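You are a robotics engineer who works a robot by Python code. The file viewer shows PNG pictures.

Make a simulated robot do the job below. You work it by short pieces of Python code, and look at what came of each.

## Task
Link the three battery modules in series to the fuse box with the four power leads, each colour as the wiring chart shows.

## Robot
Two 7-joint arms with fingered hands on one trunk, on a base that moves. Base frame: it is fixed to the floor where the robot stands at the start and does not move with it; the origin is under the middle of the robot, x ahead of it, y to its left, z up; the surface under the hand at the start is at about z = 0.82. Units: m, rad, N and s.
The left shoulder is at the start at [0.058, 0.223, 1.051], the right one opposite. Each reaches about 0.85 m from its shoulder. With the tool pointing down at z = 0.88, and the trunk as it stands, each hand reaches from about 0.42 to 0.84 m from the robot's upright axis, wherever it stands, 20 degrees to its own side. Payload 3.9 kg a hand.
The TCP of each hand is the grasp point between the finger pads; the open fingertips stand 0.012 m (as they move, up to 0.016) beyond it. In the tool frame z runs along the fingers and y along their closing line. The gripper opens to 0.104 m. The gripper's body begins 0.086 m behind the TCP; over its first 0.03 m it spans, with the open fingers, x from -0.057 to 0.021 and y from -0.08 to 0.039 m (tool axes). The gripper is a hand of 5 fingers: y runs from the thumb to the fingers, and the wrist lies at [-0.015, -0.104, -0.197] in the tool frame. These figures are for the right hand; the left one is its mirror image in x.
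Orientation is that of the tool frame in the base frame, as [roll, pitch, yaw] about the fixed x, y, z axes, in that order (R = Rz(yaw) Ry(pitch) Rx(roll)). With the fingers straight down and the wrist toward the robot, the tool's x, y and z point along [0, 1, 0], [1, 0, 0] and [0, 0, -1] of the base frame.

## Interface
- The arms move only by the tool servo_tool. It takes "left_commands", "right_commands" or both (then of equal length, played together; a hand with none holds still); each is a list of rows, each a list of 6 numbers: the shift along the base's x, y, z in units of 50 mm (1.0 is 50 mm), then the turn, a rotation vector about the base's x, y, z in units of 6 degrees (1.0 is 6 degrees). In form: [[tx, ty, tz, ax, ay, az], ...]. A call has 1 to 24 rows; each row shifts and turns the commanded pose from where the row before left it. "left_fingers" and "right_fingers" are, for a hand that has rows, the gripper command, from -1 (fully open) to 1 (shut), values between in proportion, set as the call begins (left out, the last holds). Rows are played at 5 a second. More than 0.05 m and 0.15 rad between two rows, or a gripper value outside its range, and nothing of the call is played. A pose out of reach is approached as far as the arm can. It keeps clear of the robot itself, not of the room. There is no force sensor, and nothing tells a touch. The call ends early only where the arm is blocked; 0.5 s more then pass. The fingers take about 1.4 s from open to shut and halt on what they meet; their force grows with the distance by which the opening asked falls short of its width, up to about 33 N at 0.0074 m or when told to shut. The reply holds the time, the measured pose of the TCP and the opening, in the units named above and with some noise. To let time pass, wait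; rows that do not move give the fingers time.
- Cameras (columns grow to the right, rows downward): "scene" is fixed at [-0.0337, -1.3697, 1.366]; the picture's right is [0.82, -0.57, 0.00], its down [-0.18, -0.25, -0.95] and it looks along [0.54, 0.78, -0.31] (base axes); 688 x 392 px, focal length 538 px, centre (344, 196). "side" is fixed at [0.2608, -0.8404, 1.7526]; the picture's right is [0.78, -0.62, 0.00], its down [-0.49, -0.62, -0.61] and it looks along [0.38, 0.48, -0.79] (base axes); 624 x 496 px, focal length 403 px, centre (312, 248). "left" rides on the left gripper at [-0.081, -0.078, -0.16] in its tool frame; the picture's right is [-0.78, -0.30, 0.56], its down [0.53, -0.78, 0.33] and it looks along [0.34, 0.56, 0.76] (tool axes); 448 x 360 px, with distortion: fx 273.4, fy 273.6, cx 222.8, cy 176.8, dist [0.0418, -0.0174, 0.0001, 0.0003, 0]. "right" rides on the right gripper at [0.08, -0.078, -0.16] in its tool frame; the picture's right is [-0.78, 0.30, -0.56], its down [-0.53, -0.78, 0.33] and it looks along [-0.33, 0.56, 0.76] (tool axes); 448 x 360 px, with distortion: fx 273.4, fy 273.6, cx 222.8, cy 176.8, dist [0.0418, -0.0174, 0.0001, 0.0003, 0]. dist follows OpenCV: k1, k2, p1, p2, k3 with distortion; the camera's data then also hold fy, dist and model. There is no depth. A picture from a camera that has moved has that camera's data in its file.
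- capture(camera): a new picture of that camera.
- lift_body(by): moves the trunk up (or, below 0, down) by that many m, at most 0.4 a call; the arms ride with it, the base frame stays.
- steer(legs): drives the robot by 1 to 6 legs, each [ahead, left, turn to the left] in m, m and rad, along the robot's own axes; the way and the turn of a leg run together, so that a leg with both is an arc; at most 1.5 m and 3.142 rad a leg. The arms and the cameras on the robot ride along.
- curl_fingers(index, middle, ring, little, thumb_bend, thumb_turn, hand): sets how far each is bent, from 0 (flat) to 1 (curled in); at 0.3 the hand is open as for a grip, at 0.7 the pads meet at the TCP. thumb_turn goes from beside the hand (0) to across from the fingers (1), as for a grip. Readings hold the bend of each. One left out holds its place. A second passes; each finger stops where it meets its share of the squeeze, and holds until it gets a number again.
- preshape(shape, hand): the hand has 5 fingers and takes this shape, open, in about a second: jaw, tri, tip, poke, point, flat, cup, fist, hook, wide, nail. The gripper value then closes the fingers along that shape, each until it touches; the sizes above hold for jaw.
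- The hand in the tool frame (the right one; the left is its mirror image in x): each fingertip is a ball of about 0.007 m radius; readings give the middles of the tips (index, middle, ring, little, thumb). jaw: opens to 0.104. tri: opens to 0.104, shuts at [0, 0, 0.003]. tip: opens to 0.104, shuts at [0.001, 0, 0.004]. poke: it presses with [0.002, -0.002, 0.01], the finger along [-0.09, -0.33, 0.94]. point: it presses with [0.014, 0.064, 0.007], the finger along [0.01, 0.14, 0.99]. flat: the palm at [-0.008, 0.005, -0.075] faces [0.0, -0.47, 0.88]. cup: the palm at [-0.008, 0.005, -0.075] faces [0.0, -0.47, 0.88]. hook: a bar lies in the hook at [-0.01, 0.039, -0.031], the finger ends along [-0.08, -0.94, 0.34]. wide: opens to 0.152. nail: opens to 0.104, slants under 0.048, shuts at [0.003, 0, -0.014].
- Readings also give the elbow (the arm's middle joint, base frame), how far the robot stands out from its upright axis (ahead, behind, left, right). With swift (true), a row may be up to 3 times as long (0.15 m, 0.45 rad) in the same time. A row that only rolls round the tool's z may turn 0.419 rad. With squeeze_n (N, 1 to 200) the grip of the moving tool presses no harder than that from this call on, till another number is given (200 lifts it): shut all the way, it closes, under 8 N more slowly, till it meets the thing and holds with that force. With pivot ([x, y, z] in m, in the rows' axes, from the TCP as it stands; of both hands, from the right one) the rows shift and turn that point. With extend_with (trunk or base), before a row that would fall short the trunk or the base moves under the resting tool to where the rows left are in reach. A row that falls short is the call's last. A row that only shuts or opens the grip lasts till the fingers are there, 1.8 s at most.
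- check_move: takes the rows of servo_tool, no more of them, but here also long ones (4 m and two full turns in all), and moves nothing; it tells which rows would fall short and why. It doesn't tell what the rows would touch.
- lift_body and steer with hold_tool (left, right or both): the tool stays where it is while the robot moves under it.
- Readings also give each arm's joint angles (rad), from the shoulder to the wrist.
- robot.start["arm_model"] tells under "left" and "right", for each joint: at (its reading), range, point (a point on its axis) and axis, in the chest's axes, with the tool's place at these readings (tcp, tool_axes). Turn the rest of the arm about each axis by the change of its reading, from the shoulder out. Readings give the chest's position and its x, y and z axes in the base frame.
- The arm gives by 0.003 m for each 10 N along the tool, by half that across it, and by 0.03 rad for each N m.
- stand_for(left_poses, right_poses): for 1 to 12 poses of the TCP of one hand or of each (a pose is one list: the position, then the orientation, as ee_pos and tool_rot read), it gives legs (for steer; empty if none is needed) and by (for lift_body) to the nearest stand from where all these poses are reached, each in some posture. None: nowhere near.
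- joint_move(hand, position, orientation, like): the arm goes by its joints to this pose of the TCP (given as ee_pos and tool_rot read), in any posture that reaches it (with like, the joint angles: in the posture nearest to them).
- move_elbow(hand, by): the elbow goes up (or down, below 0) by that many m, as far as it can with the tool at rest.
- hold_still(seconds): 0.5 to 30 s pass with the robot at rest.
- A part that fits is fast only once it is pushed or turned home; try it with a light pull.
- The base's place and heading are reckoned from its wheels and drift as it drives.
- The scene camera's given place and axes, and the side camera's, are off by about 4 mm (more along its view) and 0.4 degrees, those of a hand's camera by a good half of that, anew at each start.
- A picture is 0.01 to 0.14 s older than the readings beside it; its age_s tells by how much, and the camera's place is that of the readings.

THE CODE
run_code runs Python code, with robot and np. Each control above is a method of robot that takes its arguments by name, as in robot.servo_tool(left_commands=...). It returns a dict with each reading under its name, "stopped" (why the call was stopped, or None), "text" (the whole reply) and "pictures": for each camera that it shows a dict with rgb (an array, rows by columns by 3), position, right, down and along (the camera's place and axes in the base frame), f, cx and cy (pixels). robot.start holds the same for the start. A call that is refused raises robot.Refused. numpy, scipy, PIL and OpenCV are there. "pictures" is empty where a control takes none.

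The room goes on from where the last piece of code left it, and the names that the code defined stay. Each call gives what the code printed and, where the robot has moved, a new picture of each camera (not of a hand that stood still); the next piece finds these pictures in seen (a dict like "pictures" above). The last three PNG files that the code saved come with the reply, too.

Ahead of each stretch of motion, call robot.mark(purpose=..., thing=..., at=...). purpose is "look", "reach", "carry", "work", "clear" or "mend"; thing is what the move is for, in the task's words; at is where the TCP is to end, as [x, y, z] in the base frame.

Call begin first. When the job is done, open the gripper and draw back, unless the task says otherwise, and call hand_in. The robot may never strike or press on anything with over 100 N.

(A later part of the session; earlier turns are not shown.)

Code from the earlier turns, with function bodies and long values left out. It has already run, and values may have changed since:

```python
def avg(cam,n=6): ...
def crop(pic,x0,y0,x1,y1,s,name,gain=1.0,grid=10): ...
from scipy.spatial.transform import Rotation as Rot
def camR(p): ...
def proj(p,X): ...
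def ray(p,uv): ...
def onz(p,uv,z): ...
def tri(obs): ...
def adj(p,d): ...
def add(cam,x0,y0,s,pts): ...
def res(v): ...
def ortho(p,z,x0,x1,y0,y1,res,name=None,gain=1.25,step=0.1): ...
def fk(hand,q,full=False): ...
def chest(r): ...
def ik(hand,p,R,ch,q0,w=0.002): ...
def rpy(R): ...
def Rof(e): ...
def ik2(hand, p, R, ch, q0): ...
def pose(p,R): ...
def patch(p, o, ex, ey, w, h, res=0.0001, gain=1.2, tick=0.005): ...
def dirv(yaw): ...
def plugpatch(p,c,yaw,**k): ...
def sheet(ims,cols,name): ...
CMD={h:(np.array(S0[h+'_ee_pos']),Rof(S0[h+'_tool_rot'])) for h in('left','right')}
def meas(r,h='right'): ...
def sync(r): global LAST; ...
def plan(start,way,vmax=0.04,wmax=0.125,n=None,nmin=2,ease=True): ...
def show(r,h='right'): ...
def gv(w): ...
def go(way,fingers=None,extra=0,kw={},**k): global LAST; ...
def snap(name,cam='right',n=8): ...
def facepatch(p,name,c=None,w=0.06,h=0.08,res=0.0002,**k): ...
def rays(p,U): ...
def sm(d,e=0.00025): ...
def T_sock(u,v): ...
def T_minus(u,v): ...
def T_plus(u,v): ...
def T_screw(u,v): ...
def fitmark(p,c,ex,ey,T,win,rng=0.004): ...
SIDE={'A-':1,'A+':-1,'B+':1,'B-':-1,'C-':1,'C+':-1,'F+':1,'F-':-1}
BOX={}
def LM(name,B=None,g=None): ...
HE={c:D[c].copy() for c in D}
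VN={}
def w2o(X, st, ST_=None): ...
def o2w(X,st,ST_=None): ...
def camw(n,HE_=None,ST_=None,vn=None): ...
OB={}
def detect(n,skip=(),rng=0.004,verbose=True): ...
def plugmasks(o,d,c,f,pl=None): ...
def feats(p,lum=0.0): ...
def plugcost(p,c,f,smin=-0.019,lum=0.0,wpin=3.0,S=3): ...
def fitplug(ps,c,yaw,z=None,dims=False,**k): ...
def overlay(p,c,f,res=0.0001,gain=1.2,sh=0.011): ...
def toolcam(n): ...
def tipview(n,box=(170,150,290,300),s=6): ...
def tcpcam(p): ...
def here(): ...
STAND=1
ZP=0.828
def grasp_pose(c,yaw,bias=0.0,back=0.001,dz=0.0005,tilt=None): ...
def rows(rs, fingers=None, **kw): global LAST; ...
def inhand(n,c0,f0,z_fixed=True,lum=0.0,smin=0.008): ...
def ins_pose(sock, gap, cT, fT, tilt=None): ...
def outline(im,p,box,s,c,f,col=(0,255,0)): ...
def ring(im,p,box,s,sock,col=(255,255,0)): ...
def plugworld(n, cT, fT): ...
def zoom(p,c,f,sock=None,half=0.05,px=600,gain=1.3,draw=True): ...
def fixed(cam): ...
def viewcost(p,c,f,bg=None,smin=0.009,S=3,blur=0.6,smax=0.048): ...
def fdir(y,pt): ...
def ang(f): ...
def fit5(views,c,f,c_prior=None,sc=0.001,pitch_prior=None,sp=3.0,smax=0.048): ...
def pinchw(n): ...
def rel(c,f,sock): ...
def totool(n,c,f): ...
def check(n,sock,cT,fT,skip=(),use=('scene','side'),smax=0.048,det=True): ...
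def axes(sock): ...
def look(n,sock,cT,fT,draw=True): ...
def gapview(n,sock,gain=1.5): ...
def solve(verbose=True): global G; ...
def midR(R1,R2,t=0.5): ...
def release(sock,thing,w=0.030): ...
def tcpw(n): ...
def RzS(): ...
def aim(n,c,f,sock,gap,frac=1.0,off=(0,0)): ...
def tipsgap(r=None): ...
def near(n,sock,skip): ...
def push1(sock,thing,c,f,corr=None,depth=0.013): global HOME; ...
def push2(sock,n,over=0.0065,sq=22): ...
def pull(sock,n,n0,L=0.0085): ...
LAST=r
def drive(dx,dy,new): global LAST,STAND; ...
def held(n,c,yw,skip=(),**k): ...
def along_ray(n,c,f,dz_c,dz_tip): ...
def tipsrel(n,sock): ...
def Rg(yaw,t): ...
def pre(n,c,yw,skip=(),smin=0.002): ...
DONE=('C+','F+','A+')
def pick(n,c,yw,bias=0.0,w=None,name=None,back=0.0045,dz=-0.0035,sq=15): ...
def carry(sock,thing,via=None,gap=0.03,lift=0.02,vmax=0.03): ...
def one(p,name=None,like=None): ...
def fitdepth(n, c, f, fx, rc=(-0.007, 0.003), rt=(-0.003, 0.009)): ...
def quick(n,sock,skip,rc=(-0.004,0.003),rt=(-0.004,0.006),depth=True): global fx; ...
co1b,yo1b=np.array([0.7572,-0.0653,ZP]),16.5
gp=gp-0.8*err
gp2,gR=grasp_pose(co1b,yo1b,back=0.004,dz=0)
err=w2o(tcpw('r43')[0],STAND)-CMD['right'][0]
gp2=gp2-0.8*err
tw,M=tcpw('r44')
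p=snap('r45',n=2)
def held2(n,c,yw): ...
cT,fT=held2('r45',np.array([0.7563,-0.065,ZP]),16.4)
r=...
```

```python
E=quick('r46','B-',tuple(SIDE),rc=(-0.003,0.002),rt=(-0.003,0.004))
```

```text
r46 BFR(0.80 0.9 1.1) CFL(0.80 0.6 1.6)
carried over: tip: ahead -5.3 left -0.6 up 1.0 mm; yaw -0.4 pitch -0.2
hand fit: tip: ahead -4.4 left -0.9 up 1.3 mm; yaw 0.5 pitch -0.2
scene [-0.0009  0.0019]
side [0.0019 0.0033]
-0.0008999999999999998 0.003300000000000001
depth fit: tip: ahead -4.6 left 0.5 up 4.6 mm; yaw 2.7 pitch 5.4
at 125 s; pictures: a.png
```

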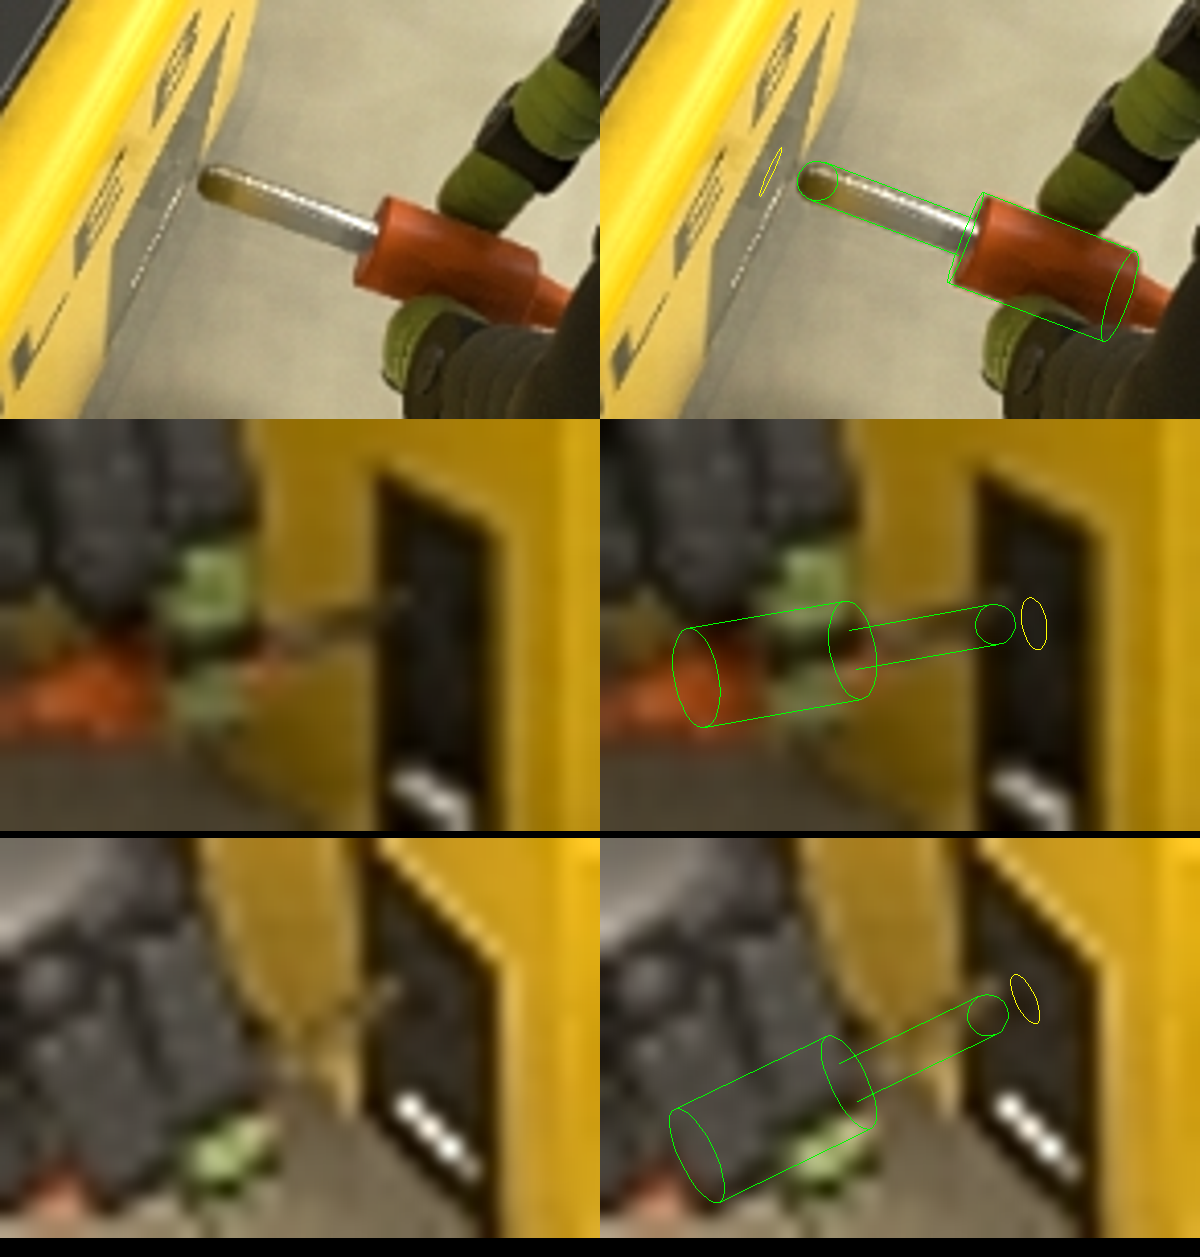

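```python
Fw,Lf,Up=axes('B-')
robot.mark(purpose='work',thing='orange plug into module B -',at=list(map(float,CMD['right'][0]+0.034*Fw)))
r=rows([0.001*Fw-0.0001*Lf-0.0045*Up,0.002*Fw,0.004*Fw,0.004*Fw+0.0005*Up]); print(tipsgap(),r['right_fingertips'][0],r['right_fingertips'][4])
```

```text
t 126.1 stopped None right [ 0.7573 -0.0712  0.8684] err [ 2.2  2.  -0.9] rot err [-0.01  0.21 -0.22] w 0.0121
  q [1.74, 0.84, -1.564, 1.131, 0.866, -1.587, 2.047] elbow [0.398, -0.0302, 1.0559] base [0.1093, 0.4266, 0.002] chest [0.1272, 0.4259, 1.0585]
0.025864454372748712 [0.0012, 0.0111, 0.0034] [-0.0006, -0.0147, 0.0031]
at 126 s; pictures: scene, right, side
```

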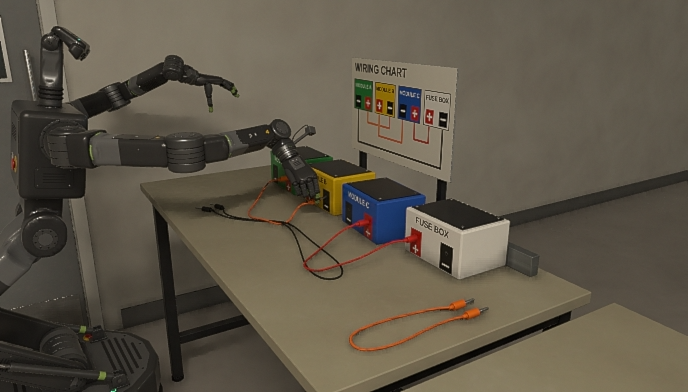

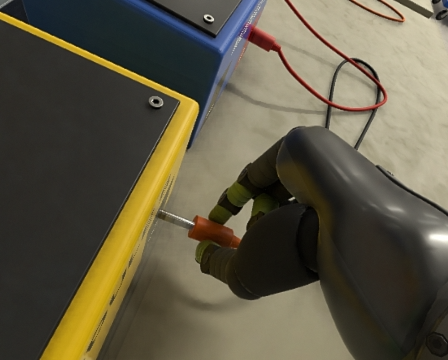

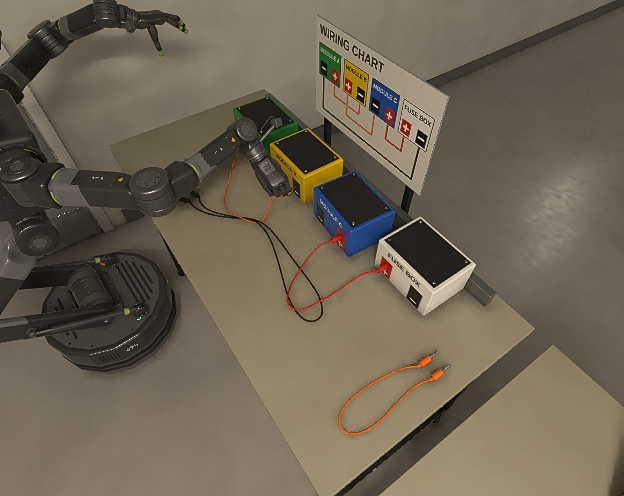

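```python
def quicklook(n,sock):
    one(seen['right'],n); detect(n,skip=tuple(SIDE))
    if OB[n]: solve(False)
    fx={k:adj(one(seen[k]),HE[k]+VN[m]) for k,m in(('scene','sc'),('side','si'))}
    c,f=plugworld(n,cT,fT); print('if no slip:',rel(c,f,sock),tipsrel(n,sock))
    sheet([zoom(q,c,f,sock,draw=dr) for q in(camw(n),fx['scene'],fx['side']) for dr in(False,True)],2,'a.png')
cT,fT=totool('r46',*E[2])
quicklook('r47','B-')
```

```text
r47 BFR(0.80 0.1 -1.0) CFL(0.78 0.1 -1.0)
if no slip: tip: ahead 6.2 left 0.1 up -0.5 mm; yaw 2.8 pitch 5.5 [array([-38.5, -14.3,  -2.2]), array([-39.4,  11.5,  -2.4])]
at 126 s; pictures: a.png
```

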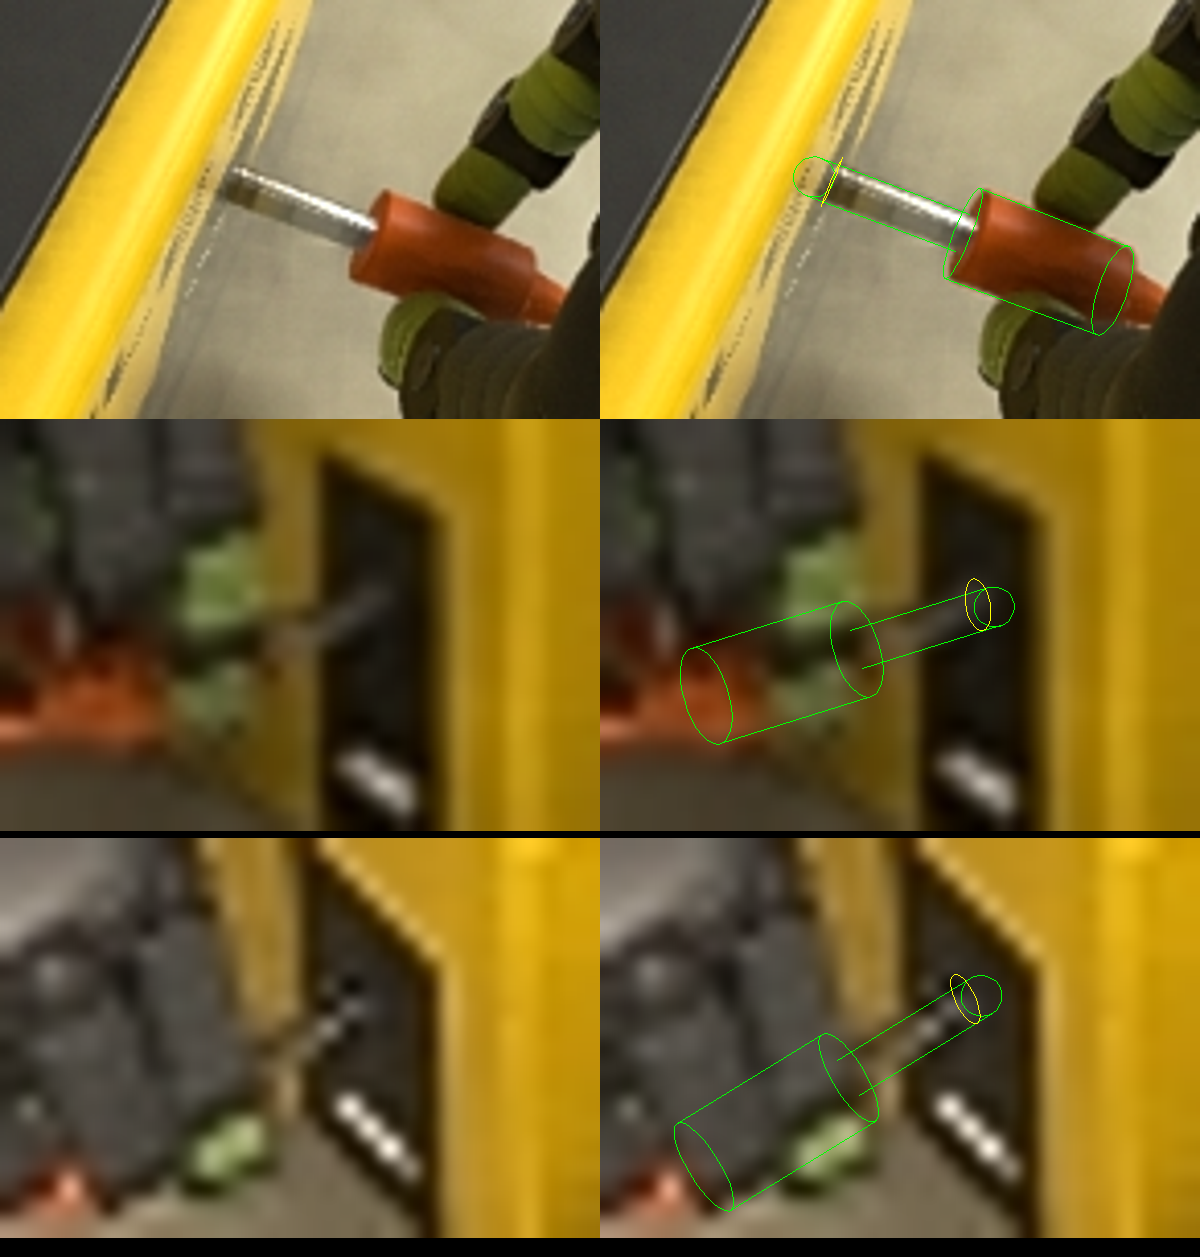

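```python
r=rows([0.002*Fw+0.0015*Up+0.0007*Lf,0.004*Fw+0.0015*Up+0.0006*Lf,0.004*Fw+0.0007*Up,0.004*Fw]); print(tipsgap(),r['right_fingertips'][0],r['right_fingertips'][4])
if tipsgap()>0.0235:
    r=rows([0*Fw,0*Fw,0.004*Fw,0.004*Fw,0.0035*Fw,0.0025*Fw,0.002*Fw,0*Fw],fingers=1.0,squeeze_n=22); print(tipsgap(),r['right_fingertips'][0],r['right_fingertips'][4])
```

```text
t 127.4 stopped None right [ 0.7701 -0.0712  0.8753] err [1.  1.5 2.3] rot err [ 0.05  0.21 -0.2 ] w 0.0094
  q [1.745, 0.789, -1.555, 1.038, 0.862, -1.573, 2.009] elbow [0.4083, -0.0128, 1.0545] base [0.1092, 0.4266, 0.002] chest [0.1263, 0.4261, 1.0564]
0.02555327767625907 [0.001, 0.0108, 0.0035] [-0.0006, -0.0147, 0.0031]
t 129.6 stopped None right [ 0.7879 -0.0697  0.8783] err [2.8 3.9 5.3] rot err [ 0.01 -0.19 -0.09] w 0.0068
  q [1.745, 0.726, -1.546, 0.922, 0.857, -1.536, 1.965] elbow [0.421, -0.0002, 1.0554] base [0.1094, 0.4266, 0.002] chest [0.1252, 0.4284, 1.0581]
0.010092076099594175 [0.002, 0.0036, 0.0019] [0.0009, -0.0064, 0.0011]
at 130 s; pictures: scene, right, side
```

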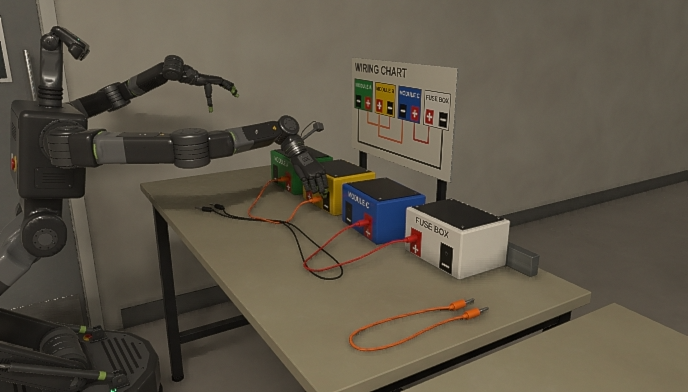

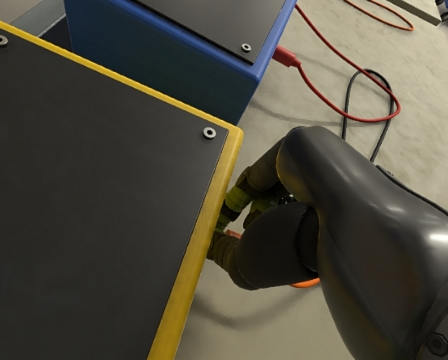

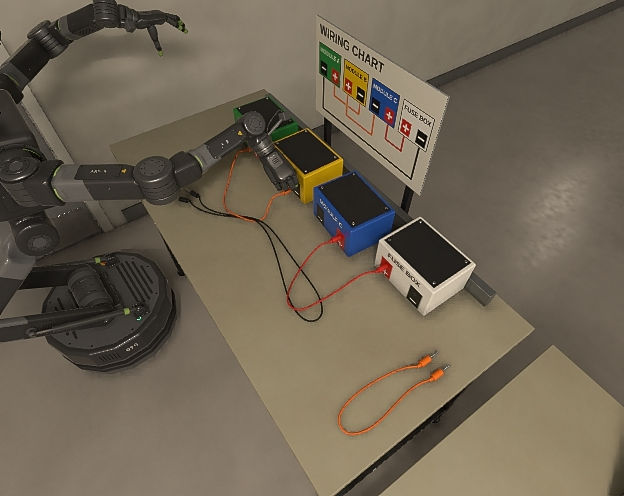

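```python
cT,fT=totool('r46',*E[1])
quicklook('r48','B-'); gapview('r48','B-').save('b.png')
```

```text
r48 BFR(0.81 -1.4 1.0) CFL(0.68 -1.8 1.3)
if no slip: tip: ahead 36.4 left 2.0 up 4.6 mm; yaw 0.6 pitch 0.1 [array([-7.9, -3.6,  7.7]), array([-8.8,  6.4,  8.2])]
at 130 s; pictures: a.png, b.png
```

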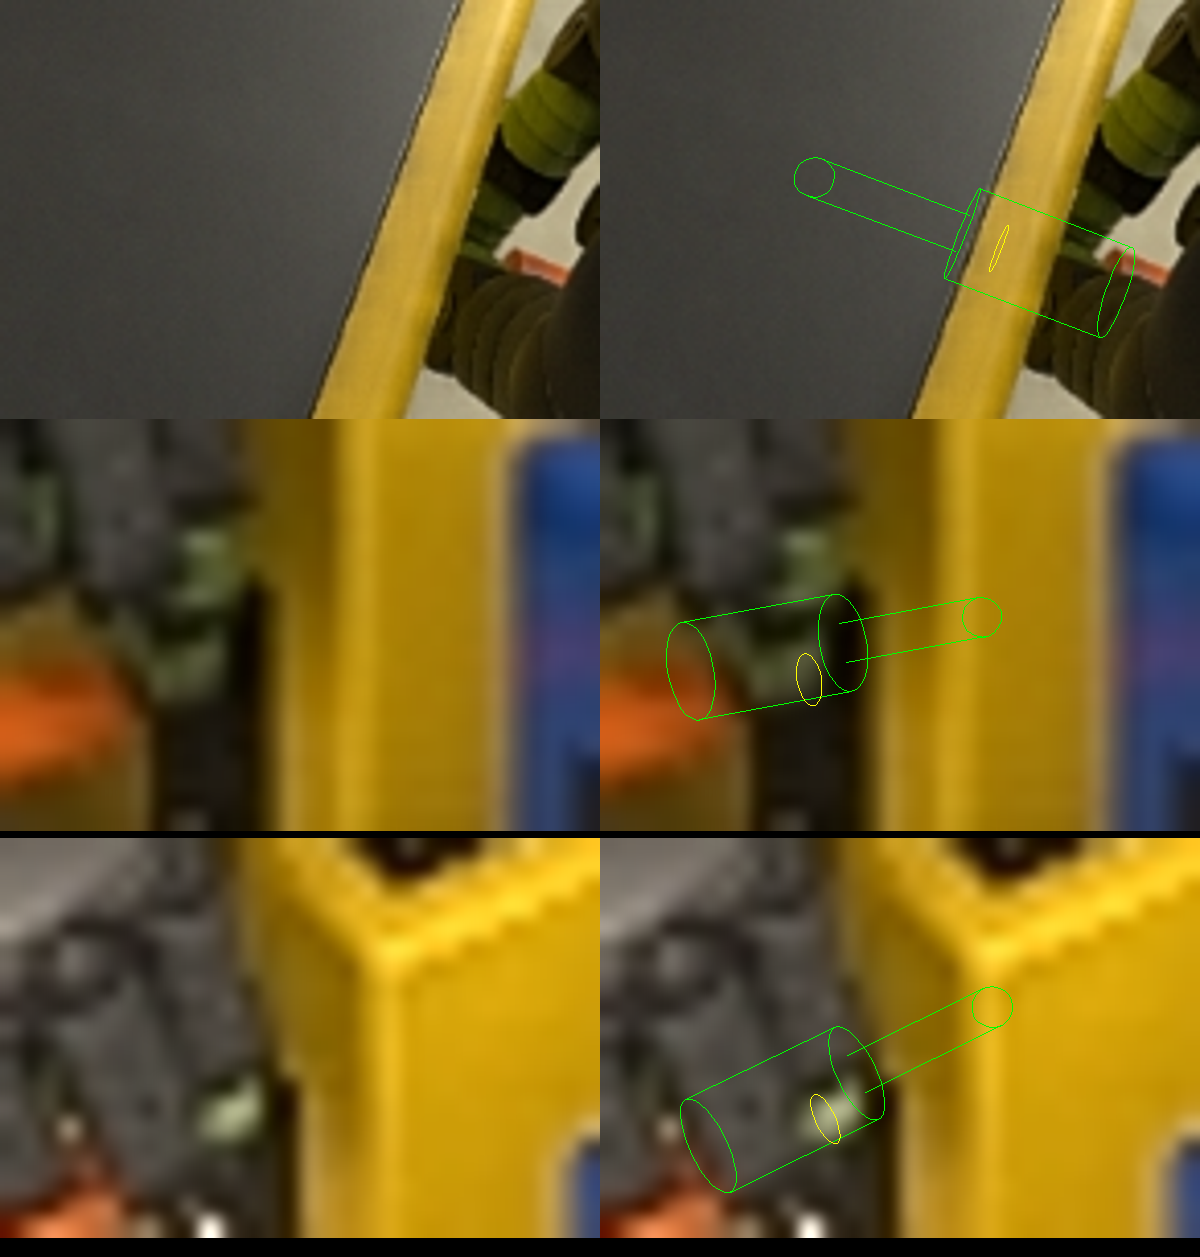

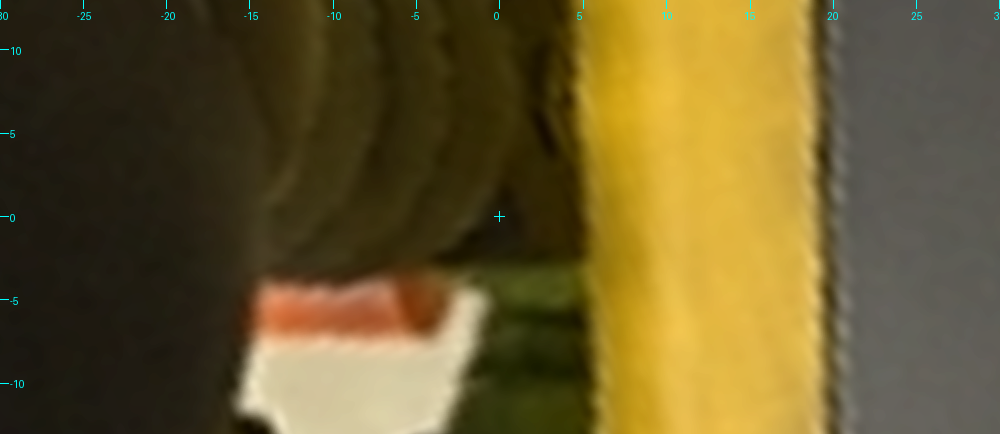

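```python
TILT=30
robot.mark(purpose='mend',thing='orange plug in module B -',at=list(map(float,CMD['right'][0]-0.028*Fw)))
r=rows([-0.002*Fw+0.003*Up,0*Fw],fingers=gv(0.028))
def tips_pose(n,sock,ahead,left,up,tilt=None):
    yw=BOX[sock[0]][2]; R=Rg(yw,tilt or TILT); P=LM(sock)+ahead*dirv(yw)+left*dirv(yw+90)+[0,0,up]
    return w2o(P-R@np.array([0.001,-0.001,0.0035]),STAND),RzS()@R
tp,tR=tips_pose('r48','B-',-0.036,0,-0.001)
r=go([(tp-[0.0015,0.002,0.0],tR)],vmax=0.012,wmax=0.08)
p=snap('r49',n=3); p['stand']=STAND; VN['r49']=np.zeros(6); detect('r49',skip=DONE+('B-',)); solve(False); print(tipsrel('r49','B-'))
fs,fd=fixed('scene'),fixed('side'); f=dirv(BOX['B'][2]); c=LM('B-')-0.032*f
gapview('r49','B-').save('a.png'); sheet([zoom(q,c,f,'B-',draw=dr) for q in(camw('r49'),fs,fd) for dr in(False,True)],2,'b.png')
```

```text
t 130.5 stopped None right [ 0.7846 -0.0702  0.8749] err [ 1.5  3.3 -1.1] rot err [-0.02  0.16 -0.17] w 0.0171
  q [1.745, 0.731, -1.546, 0.932, 0.857, -1.543, 1.967] elbow [0.417, 0.0005, 1.0538] base [0.1093, 0.4266, 0.002] chest [0.1267, 0.4268, 1.0579]
t 132.2 stopped None right [ 0.7583 -0.0678  0.8708] err [1.1 3.  0.8] rot err [-0.07  0.21 -0.19] w 0.0294
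  q [1.731, 0.972, -1.592, 1.374, 0.766, -1.464, 2.272] elbow [0.3661, -0.0568, 1.0479] base [0.1093, 0.4266, 0.002] chest [0.1272, 0.4261, 1.0549]
r49 C-s(0.90 -2.2 0.2) BFR(0.83 -0.2 1.5) CFL(0.77 -0.4 2.0)
[array([-37.6, -21.1,  -1.9]), array([-37.9,  22.1,  -1.6])]
at 132 s; pictures: scene, right, side, a.png, b.png
```

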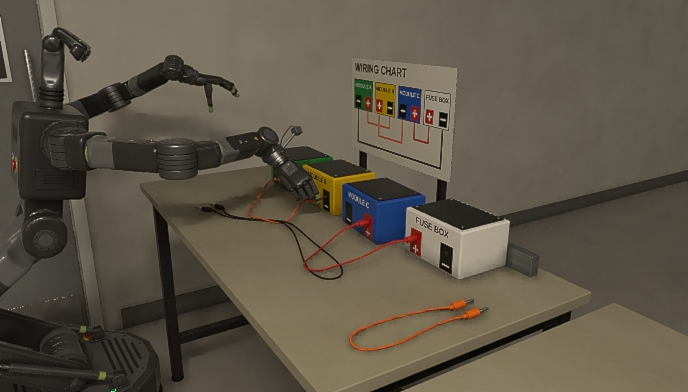

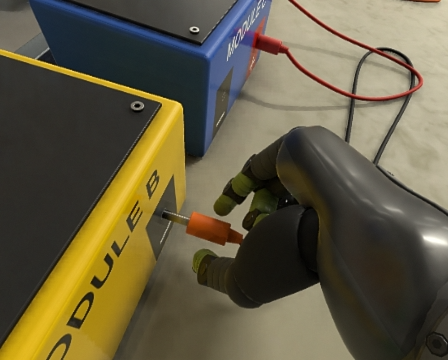

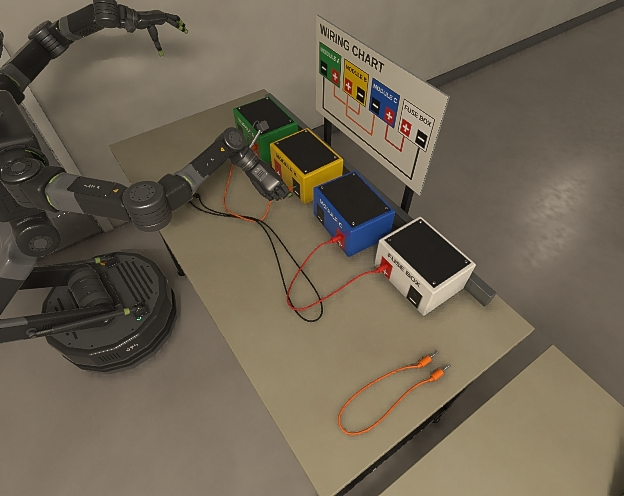

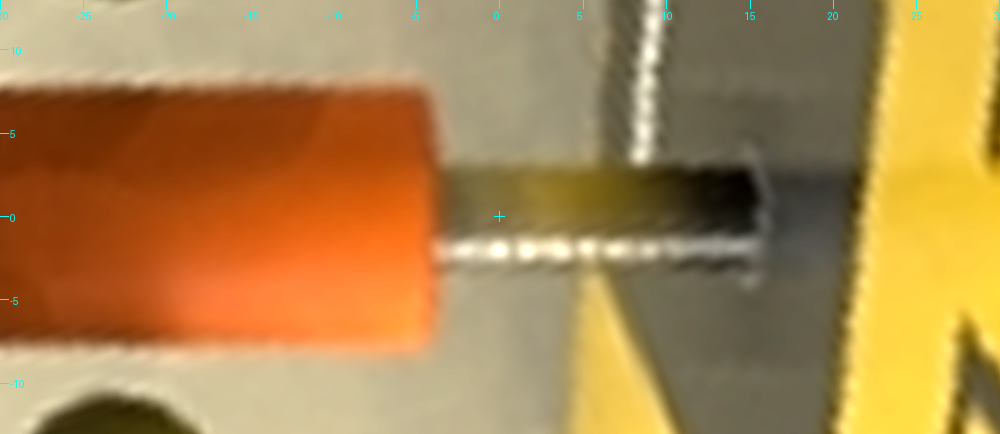

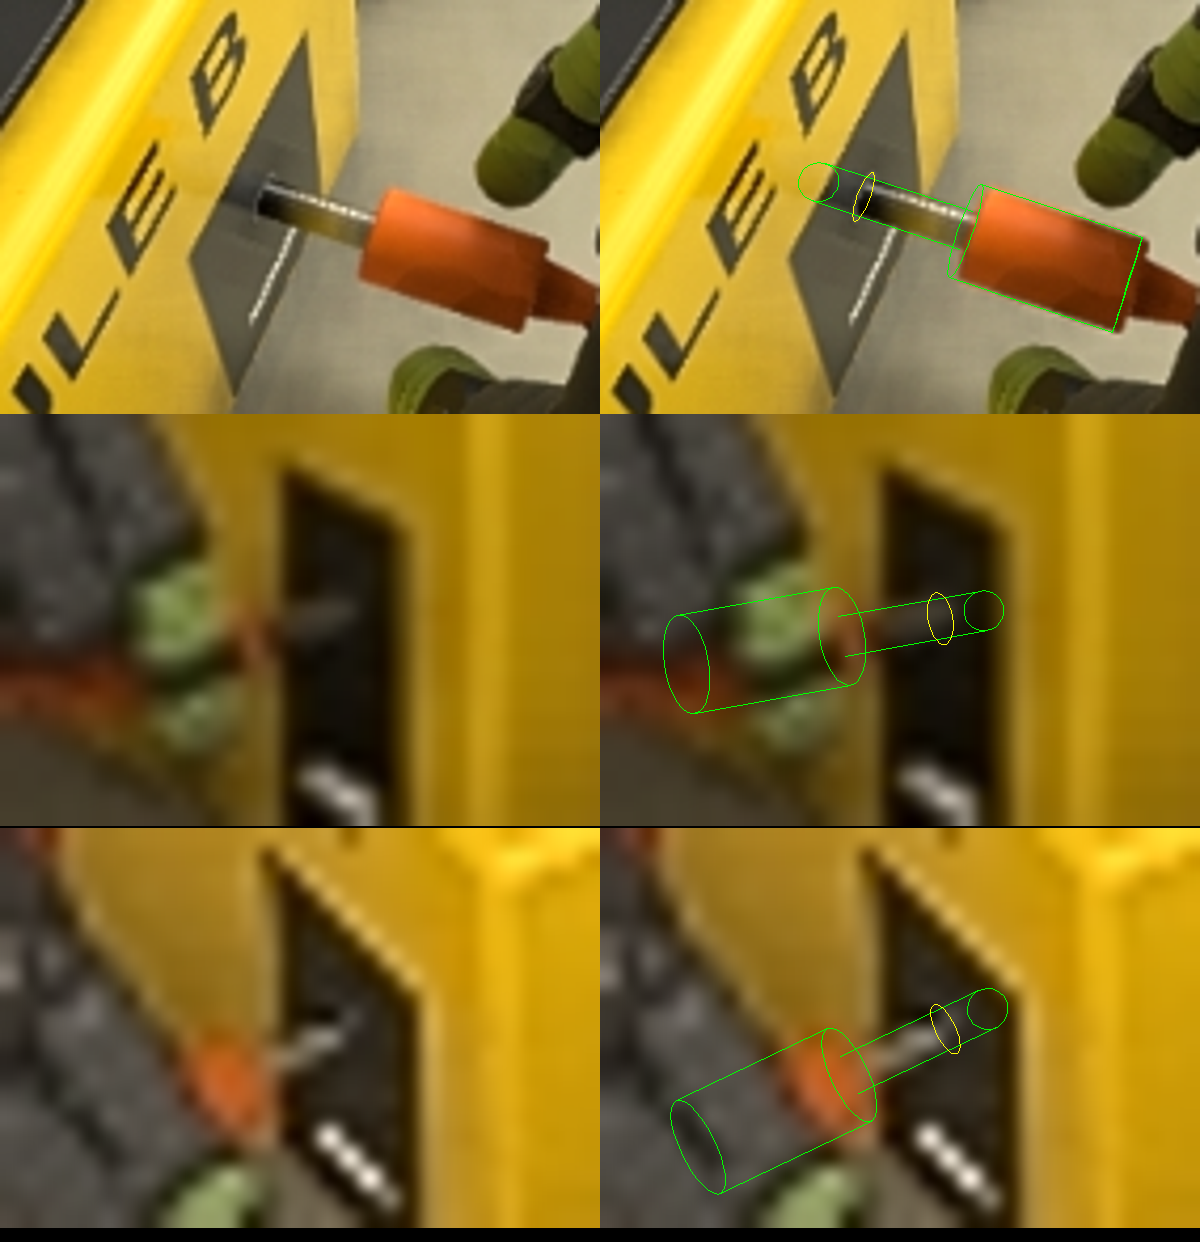

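```python
r=rows([0.0005*Up]+[0*Fw]*4,fingers=1.0,squeeze_n=22); print(tipsgap(),r['right_fingertips'][0],r['right_fingertips'][4])
robot.mark(purpose='work',thing='orange plug into module B -',at=list(map(float,CMD['right'][0]+0.022*Fw)))
r=rows([0.004*Fw]+[0.005*Fw]*3+[0.004*Fw,0.003*Fw,0.002*Fw,0*Fw]); print(tipsgap(),r['right_fingertips'][0],r['right_fingertips'][4])
p=snap('r50',n=3); p['stand']=STAND; VN['r50']=np.zeros(6); gapview('r50','B-').save('a.png'); print(tipsrel('r50','B-'))
```

```text
t 134.4 stopped None right [ 0.7595 -0.0668  0.8713] err [2.3 4.  0.8] rot err [ 0.05  0.32 -0.3 ] w 0.0122
  q [1.731, 0.97, -1.592, 1.37, 0.768, -1.464, 2.267] elbow [0.3661, -0.0568, 1.0479] base [0.1093, 0.4266, 0.002] chest [0.1271, 0.4261, 1.0549]
0.023131363989181447 [0.0011, 0.0117, 0.0023] [-0.0001, -0.0114, 0.0024]
t 136.4 stopped None right [ 0.7829 -0.0683  0.8701] err [-2.3  4.1 -0.4] rot err [ 0.1   0.32 -0.39] w 0.0112
  q [1.719, 0.887, -1.576, 1.22, 0.768, -1.424, 2.222] elbow [0.3878, -0.0358, 1.0472] base [0.1093, 0.4266, 0.002] chest [0.1261, 0.4271, 1.0537]
0.022228360263411243 [0.0004, 0.0099, 0.0028] [-0.0027, -0.0121, 0.0021]
[array([-12.8,  -8.3,  -0.7]), array([-15.7,  13.7,  -1.6])]
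at 136 s; pictures: scene, right, side, a.png
```

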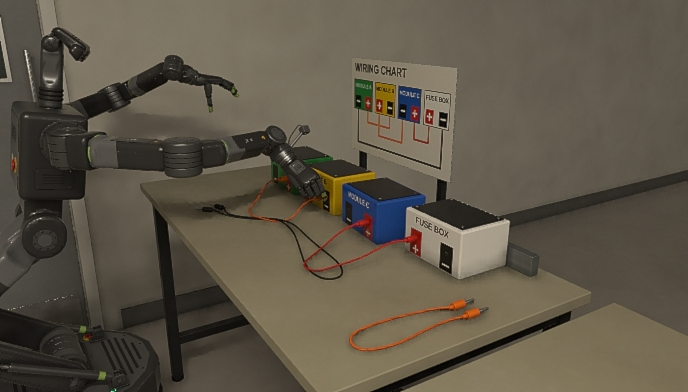

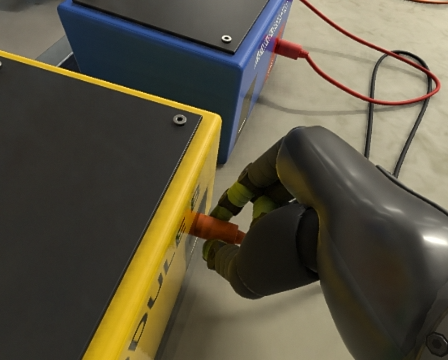

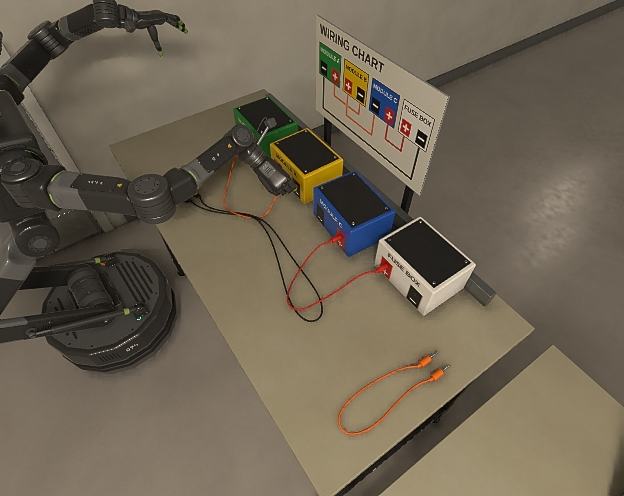

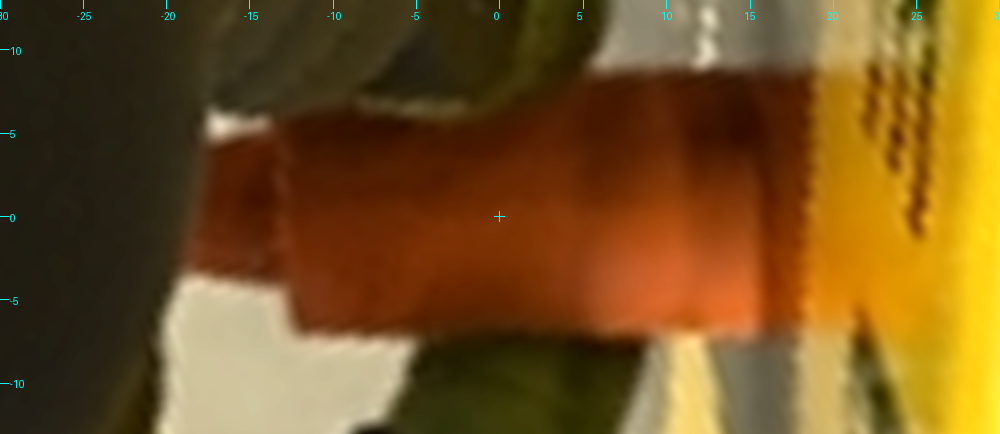

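```python
pull('B-','r51','r50',0.0095)
fs,fd=fixed('scene'),fixed('side')
ortho(fs,0.826,0.35,0.85,-0.6,0.35,0.0009,'b.png',gain=1.5)
crop(fs,185,190,265,240,12,'c.png',1.7)
```

```text
t 137.5 stopped None right [ 0.7797 -0.0676  0.8712] err [4.  4.2 0.7] rot err [ 0.09  0.14 -0.1 ] w 0.0119
  q [1.719, 0.913, -1.573, 1.267, 0.761, -1.431, 2.236] elbow [0.3813, -0.0435, 1.0411] base [0.1095, 0.4266, 0.002] chest [0.1278, 0.4264, 1.0545]
[0.0003, 0.0103, 0.0033] [0.003, -0.0141, 0.0027]
at 138 s; pictures: scene, right, side, a.png, b.png, c.png
```

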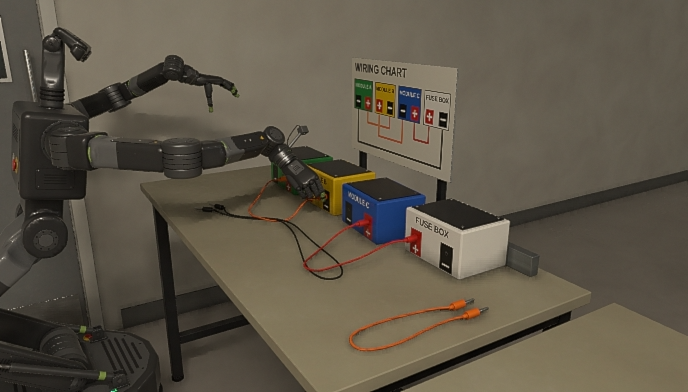

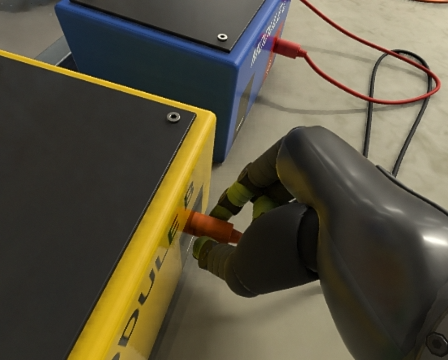

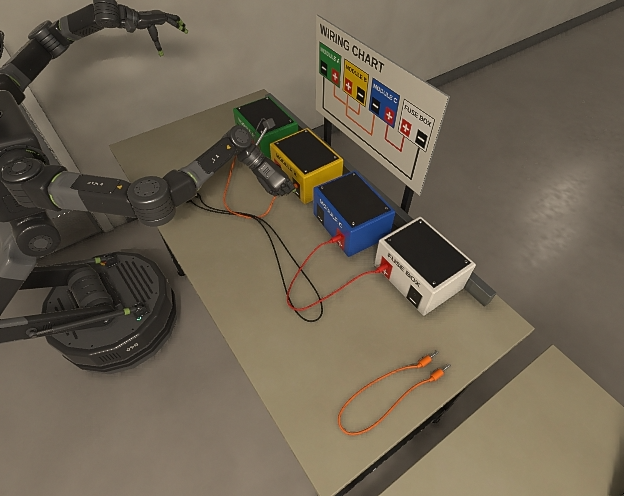

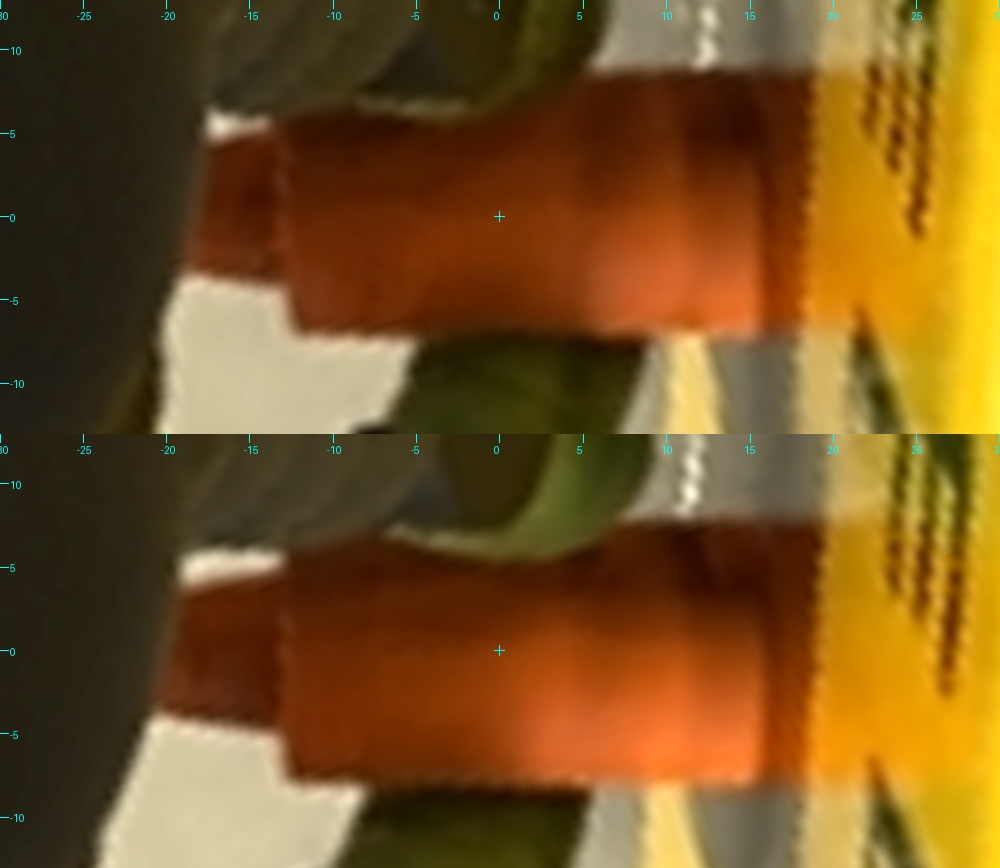

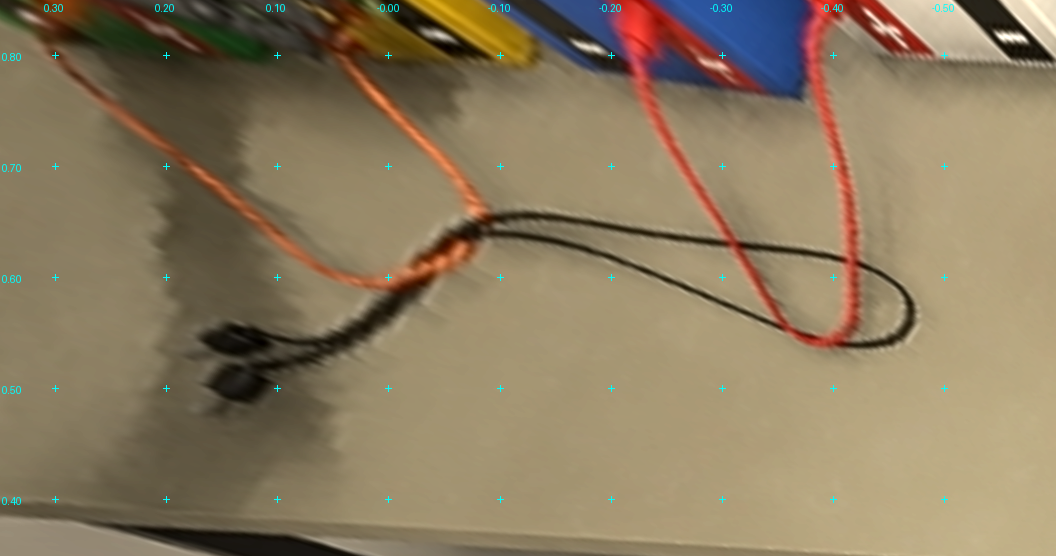

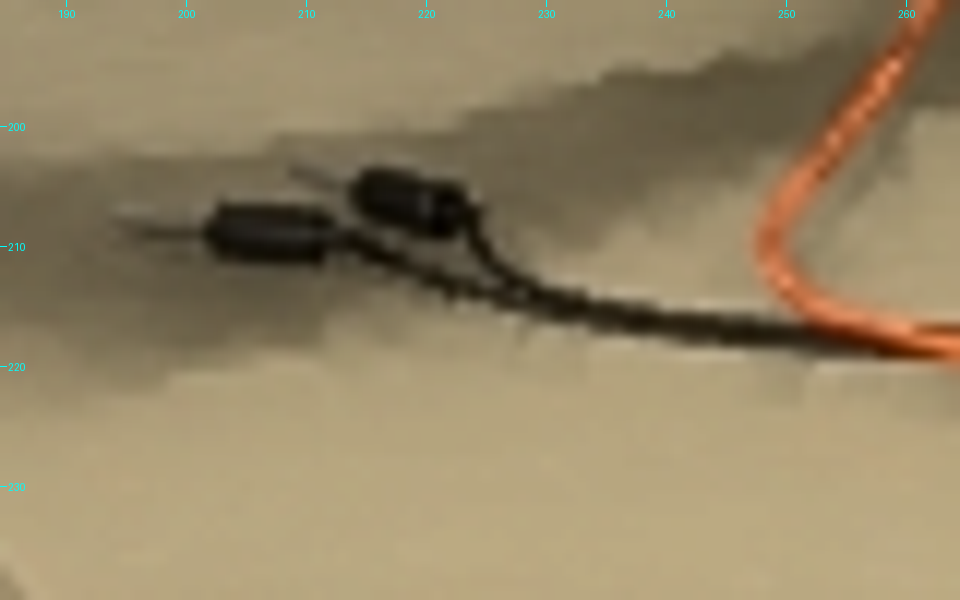

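```python
TILT=26
ckb=onz(fs,(217.7,206.3),ZP); t1=onz(fs,(208.8,203.8),ZP); ykb=ang((t1-ckb)/np.linalg.norm(t1-ckb))[0]
cka=onz(fs,(206.8,209),ZP); t2=onz(fs,(194.3,208.6),ZP); yka=ang((t2-cka)/np.linalg.norm(t2-cka))[0]
print(ckb,ykb,np.linalg.norm(t1-ckb),cka,yka,np.linalg.norm(t2-cka))
cT0=np.array([0.002,-0.0015,0.0058]); 
def nomf(): return np.array([np.cos(np.radians(TILT)),0,np.sin(np.radians(TILT))])
gp,gR=grasp_pose(ckb,ykb,back=0.004,dz=0); pp,pR=ins_pose('A-',0.01,cT0,nomf()); p0,R0=CMD['right']; Fw,Lf,Up=axes('A-')
def longrows(start,way):
    out=[];p,R=start
    for q,S in way:
        out.append([float(x) for x in np.r_[(q-p)/0.05,Rot.from_matrix(S@R.T).as_rotvec()/np.radians(6)]]); p,R=q,S
    return out
way=[(p0+[-0.04,0.01,0.06],midR(R0,gR,0.15)),(gp+[0.02,-0.02,0.08],midR(R0,gR,0.9)),(gp,gR),(gp+[0,0,0.04],gR),((gp+pp)/2+[-0.02,0.02,0.04],midR(gR,pR)),(pp,pR),(pp+0.045*Fw,pR)]
print(robot.check_move(right_commands=longrows(CMD['right'],way))['text'])
ch=chest(LAST); q=np.array(LAST['right_joint angles'])
for P_,R_ in way:
    q,e,m=ik2('right',P_,R_,ch,q); print('%.4f'%e,q.round(2),(ch[0]+ch[1]@fk('right',q,True)[2][3]).round(2))
```

```text
[0.5399 0.141  0.828 ] 109.50079855693437 0.0408448521249345 [0.5029 0.1356 0.828 ] 140.1956549869372 0.03900482138955899
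every row is in reach
right fingertips at the last pose, as now bent (base frame): [[0.801, 0.273, 0.871], [0.767, 0.29, 0.923], [0.75, 0.293, 0.921], [0.736, 0.295, 0.921], [0.805, 0.298, 0.872]]
0.0000 [ 1.81  1.15 -1.52  1.55  0.85 -1.36  1.95] [ 0.32 -0.08  1.06]
0.0000 [ 1.78  1.54 -1.5   2.03  1.78 -0.9   0.45] [ 0.2  -0.12  1.05]
0.0000 [ 1.64  1.51 -1.62  2.02  1.87 -0.73  0.14] [ 0.2  -0.12  1.04]
0.0000 [ 1.71  1.52 -1.56  2.03  1.9  -0.84  0.19] [ 0.2  -0.12  1.05]
0.0000 [ 1.67  1.   -1.43  2.22  0.83 -1.48  2.03] [ 0.36 -0.06  1.04]
0.0001 [ 1.95  0.19 -1.94  1.26  1.23 -1.76  2.82] [0.49 0.16 1.11]
0.0000 [ 1.91  0.1  -1.95  0.99  1.21 -1.68  2.66] [0.49 0.19 1.1 ]
at 138 s; pictures: scene, side
```

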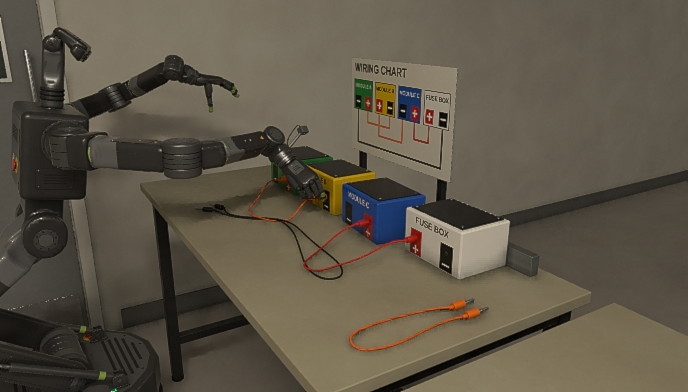

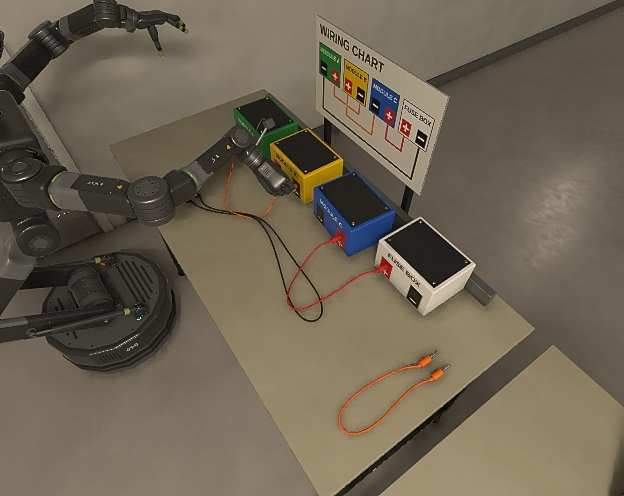

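```python
release('B-','orange plug in module B -',w=0.026)
DONE=('C+','F+','A+','B-')
robot.mark(purpose='reach',thing='black lead, first plug',at=list(map(float,gp)))
p0,R0=CMD['right']
r=go([(p0+[-0.04,0.02,0.04],midR(R0,gR,0.17)),(gp+[0.025,-0.035,0.085],midR(R0,gR,0.88)),(gp+[0.006,-0.022,0.055],gR)],vmax=0.035,wmax=0.14)
p=snap('r52',n=5); p['stand']=STAND; VN['r52']=np.zeros(6); detect('r52',skip=DONE); solve(False)
crop(p,80,130,330,350,4.5,'a.png',1.5,20)
ortho(camw('r52'),ZP,0.46,0.60,0.07,0.21,0.00015,'b.png',gain=1.7,step=0.01)
```

```text
t 139.7 stopped None right [ 0.7661 -0.0691  0.8923] err [ 2.4  2.  -0.2] rot err [ 0.09  0.14 -0.21] w 0.0269
  q [1.749, 0.953, -1.552, 1.335, 0.77, -1.487, 2.222] elbow [0.3697, -0.0471, 1.0505] base [0.1093, 0.4266, 0.002] chest [0.1265, 0.4271, 1.0549]
t 143.2 stopped None right [0.5476 0.1197 0.8844] err [ 1.5  2.8 -2.2] rot err [-0.09  0.11 -0.17] w 0.0269
  q [1.66, 1.52, -1.459, 1.972, 1.941, -0.909, 0.145] elbow [0.1998, -0.122, 1.0471] base [0.1093, 0.4266, 0.002] chest [0.1266, 0.4258, 1.056]
r52 A-(0.83 1.7 0.7) A-s(0.98 2.1 0.7) B+(0.98 0.6 1.1) B+s(0.95 0.7 1.1) AFR(0.61 1.2 -0.7)
at 143 s; pictures: scene, right, side, a.png, b.png
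```

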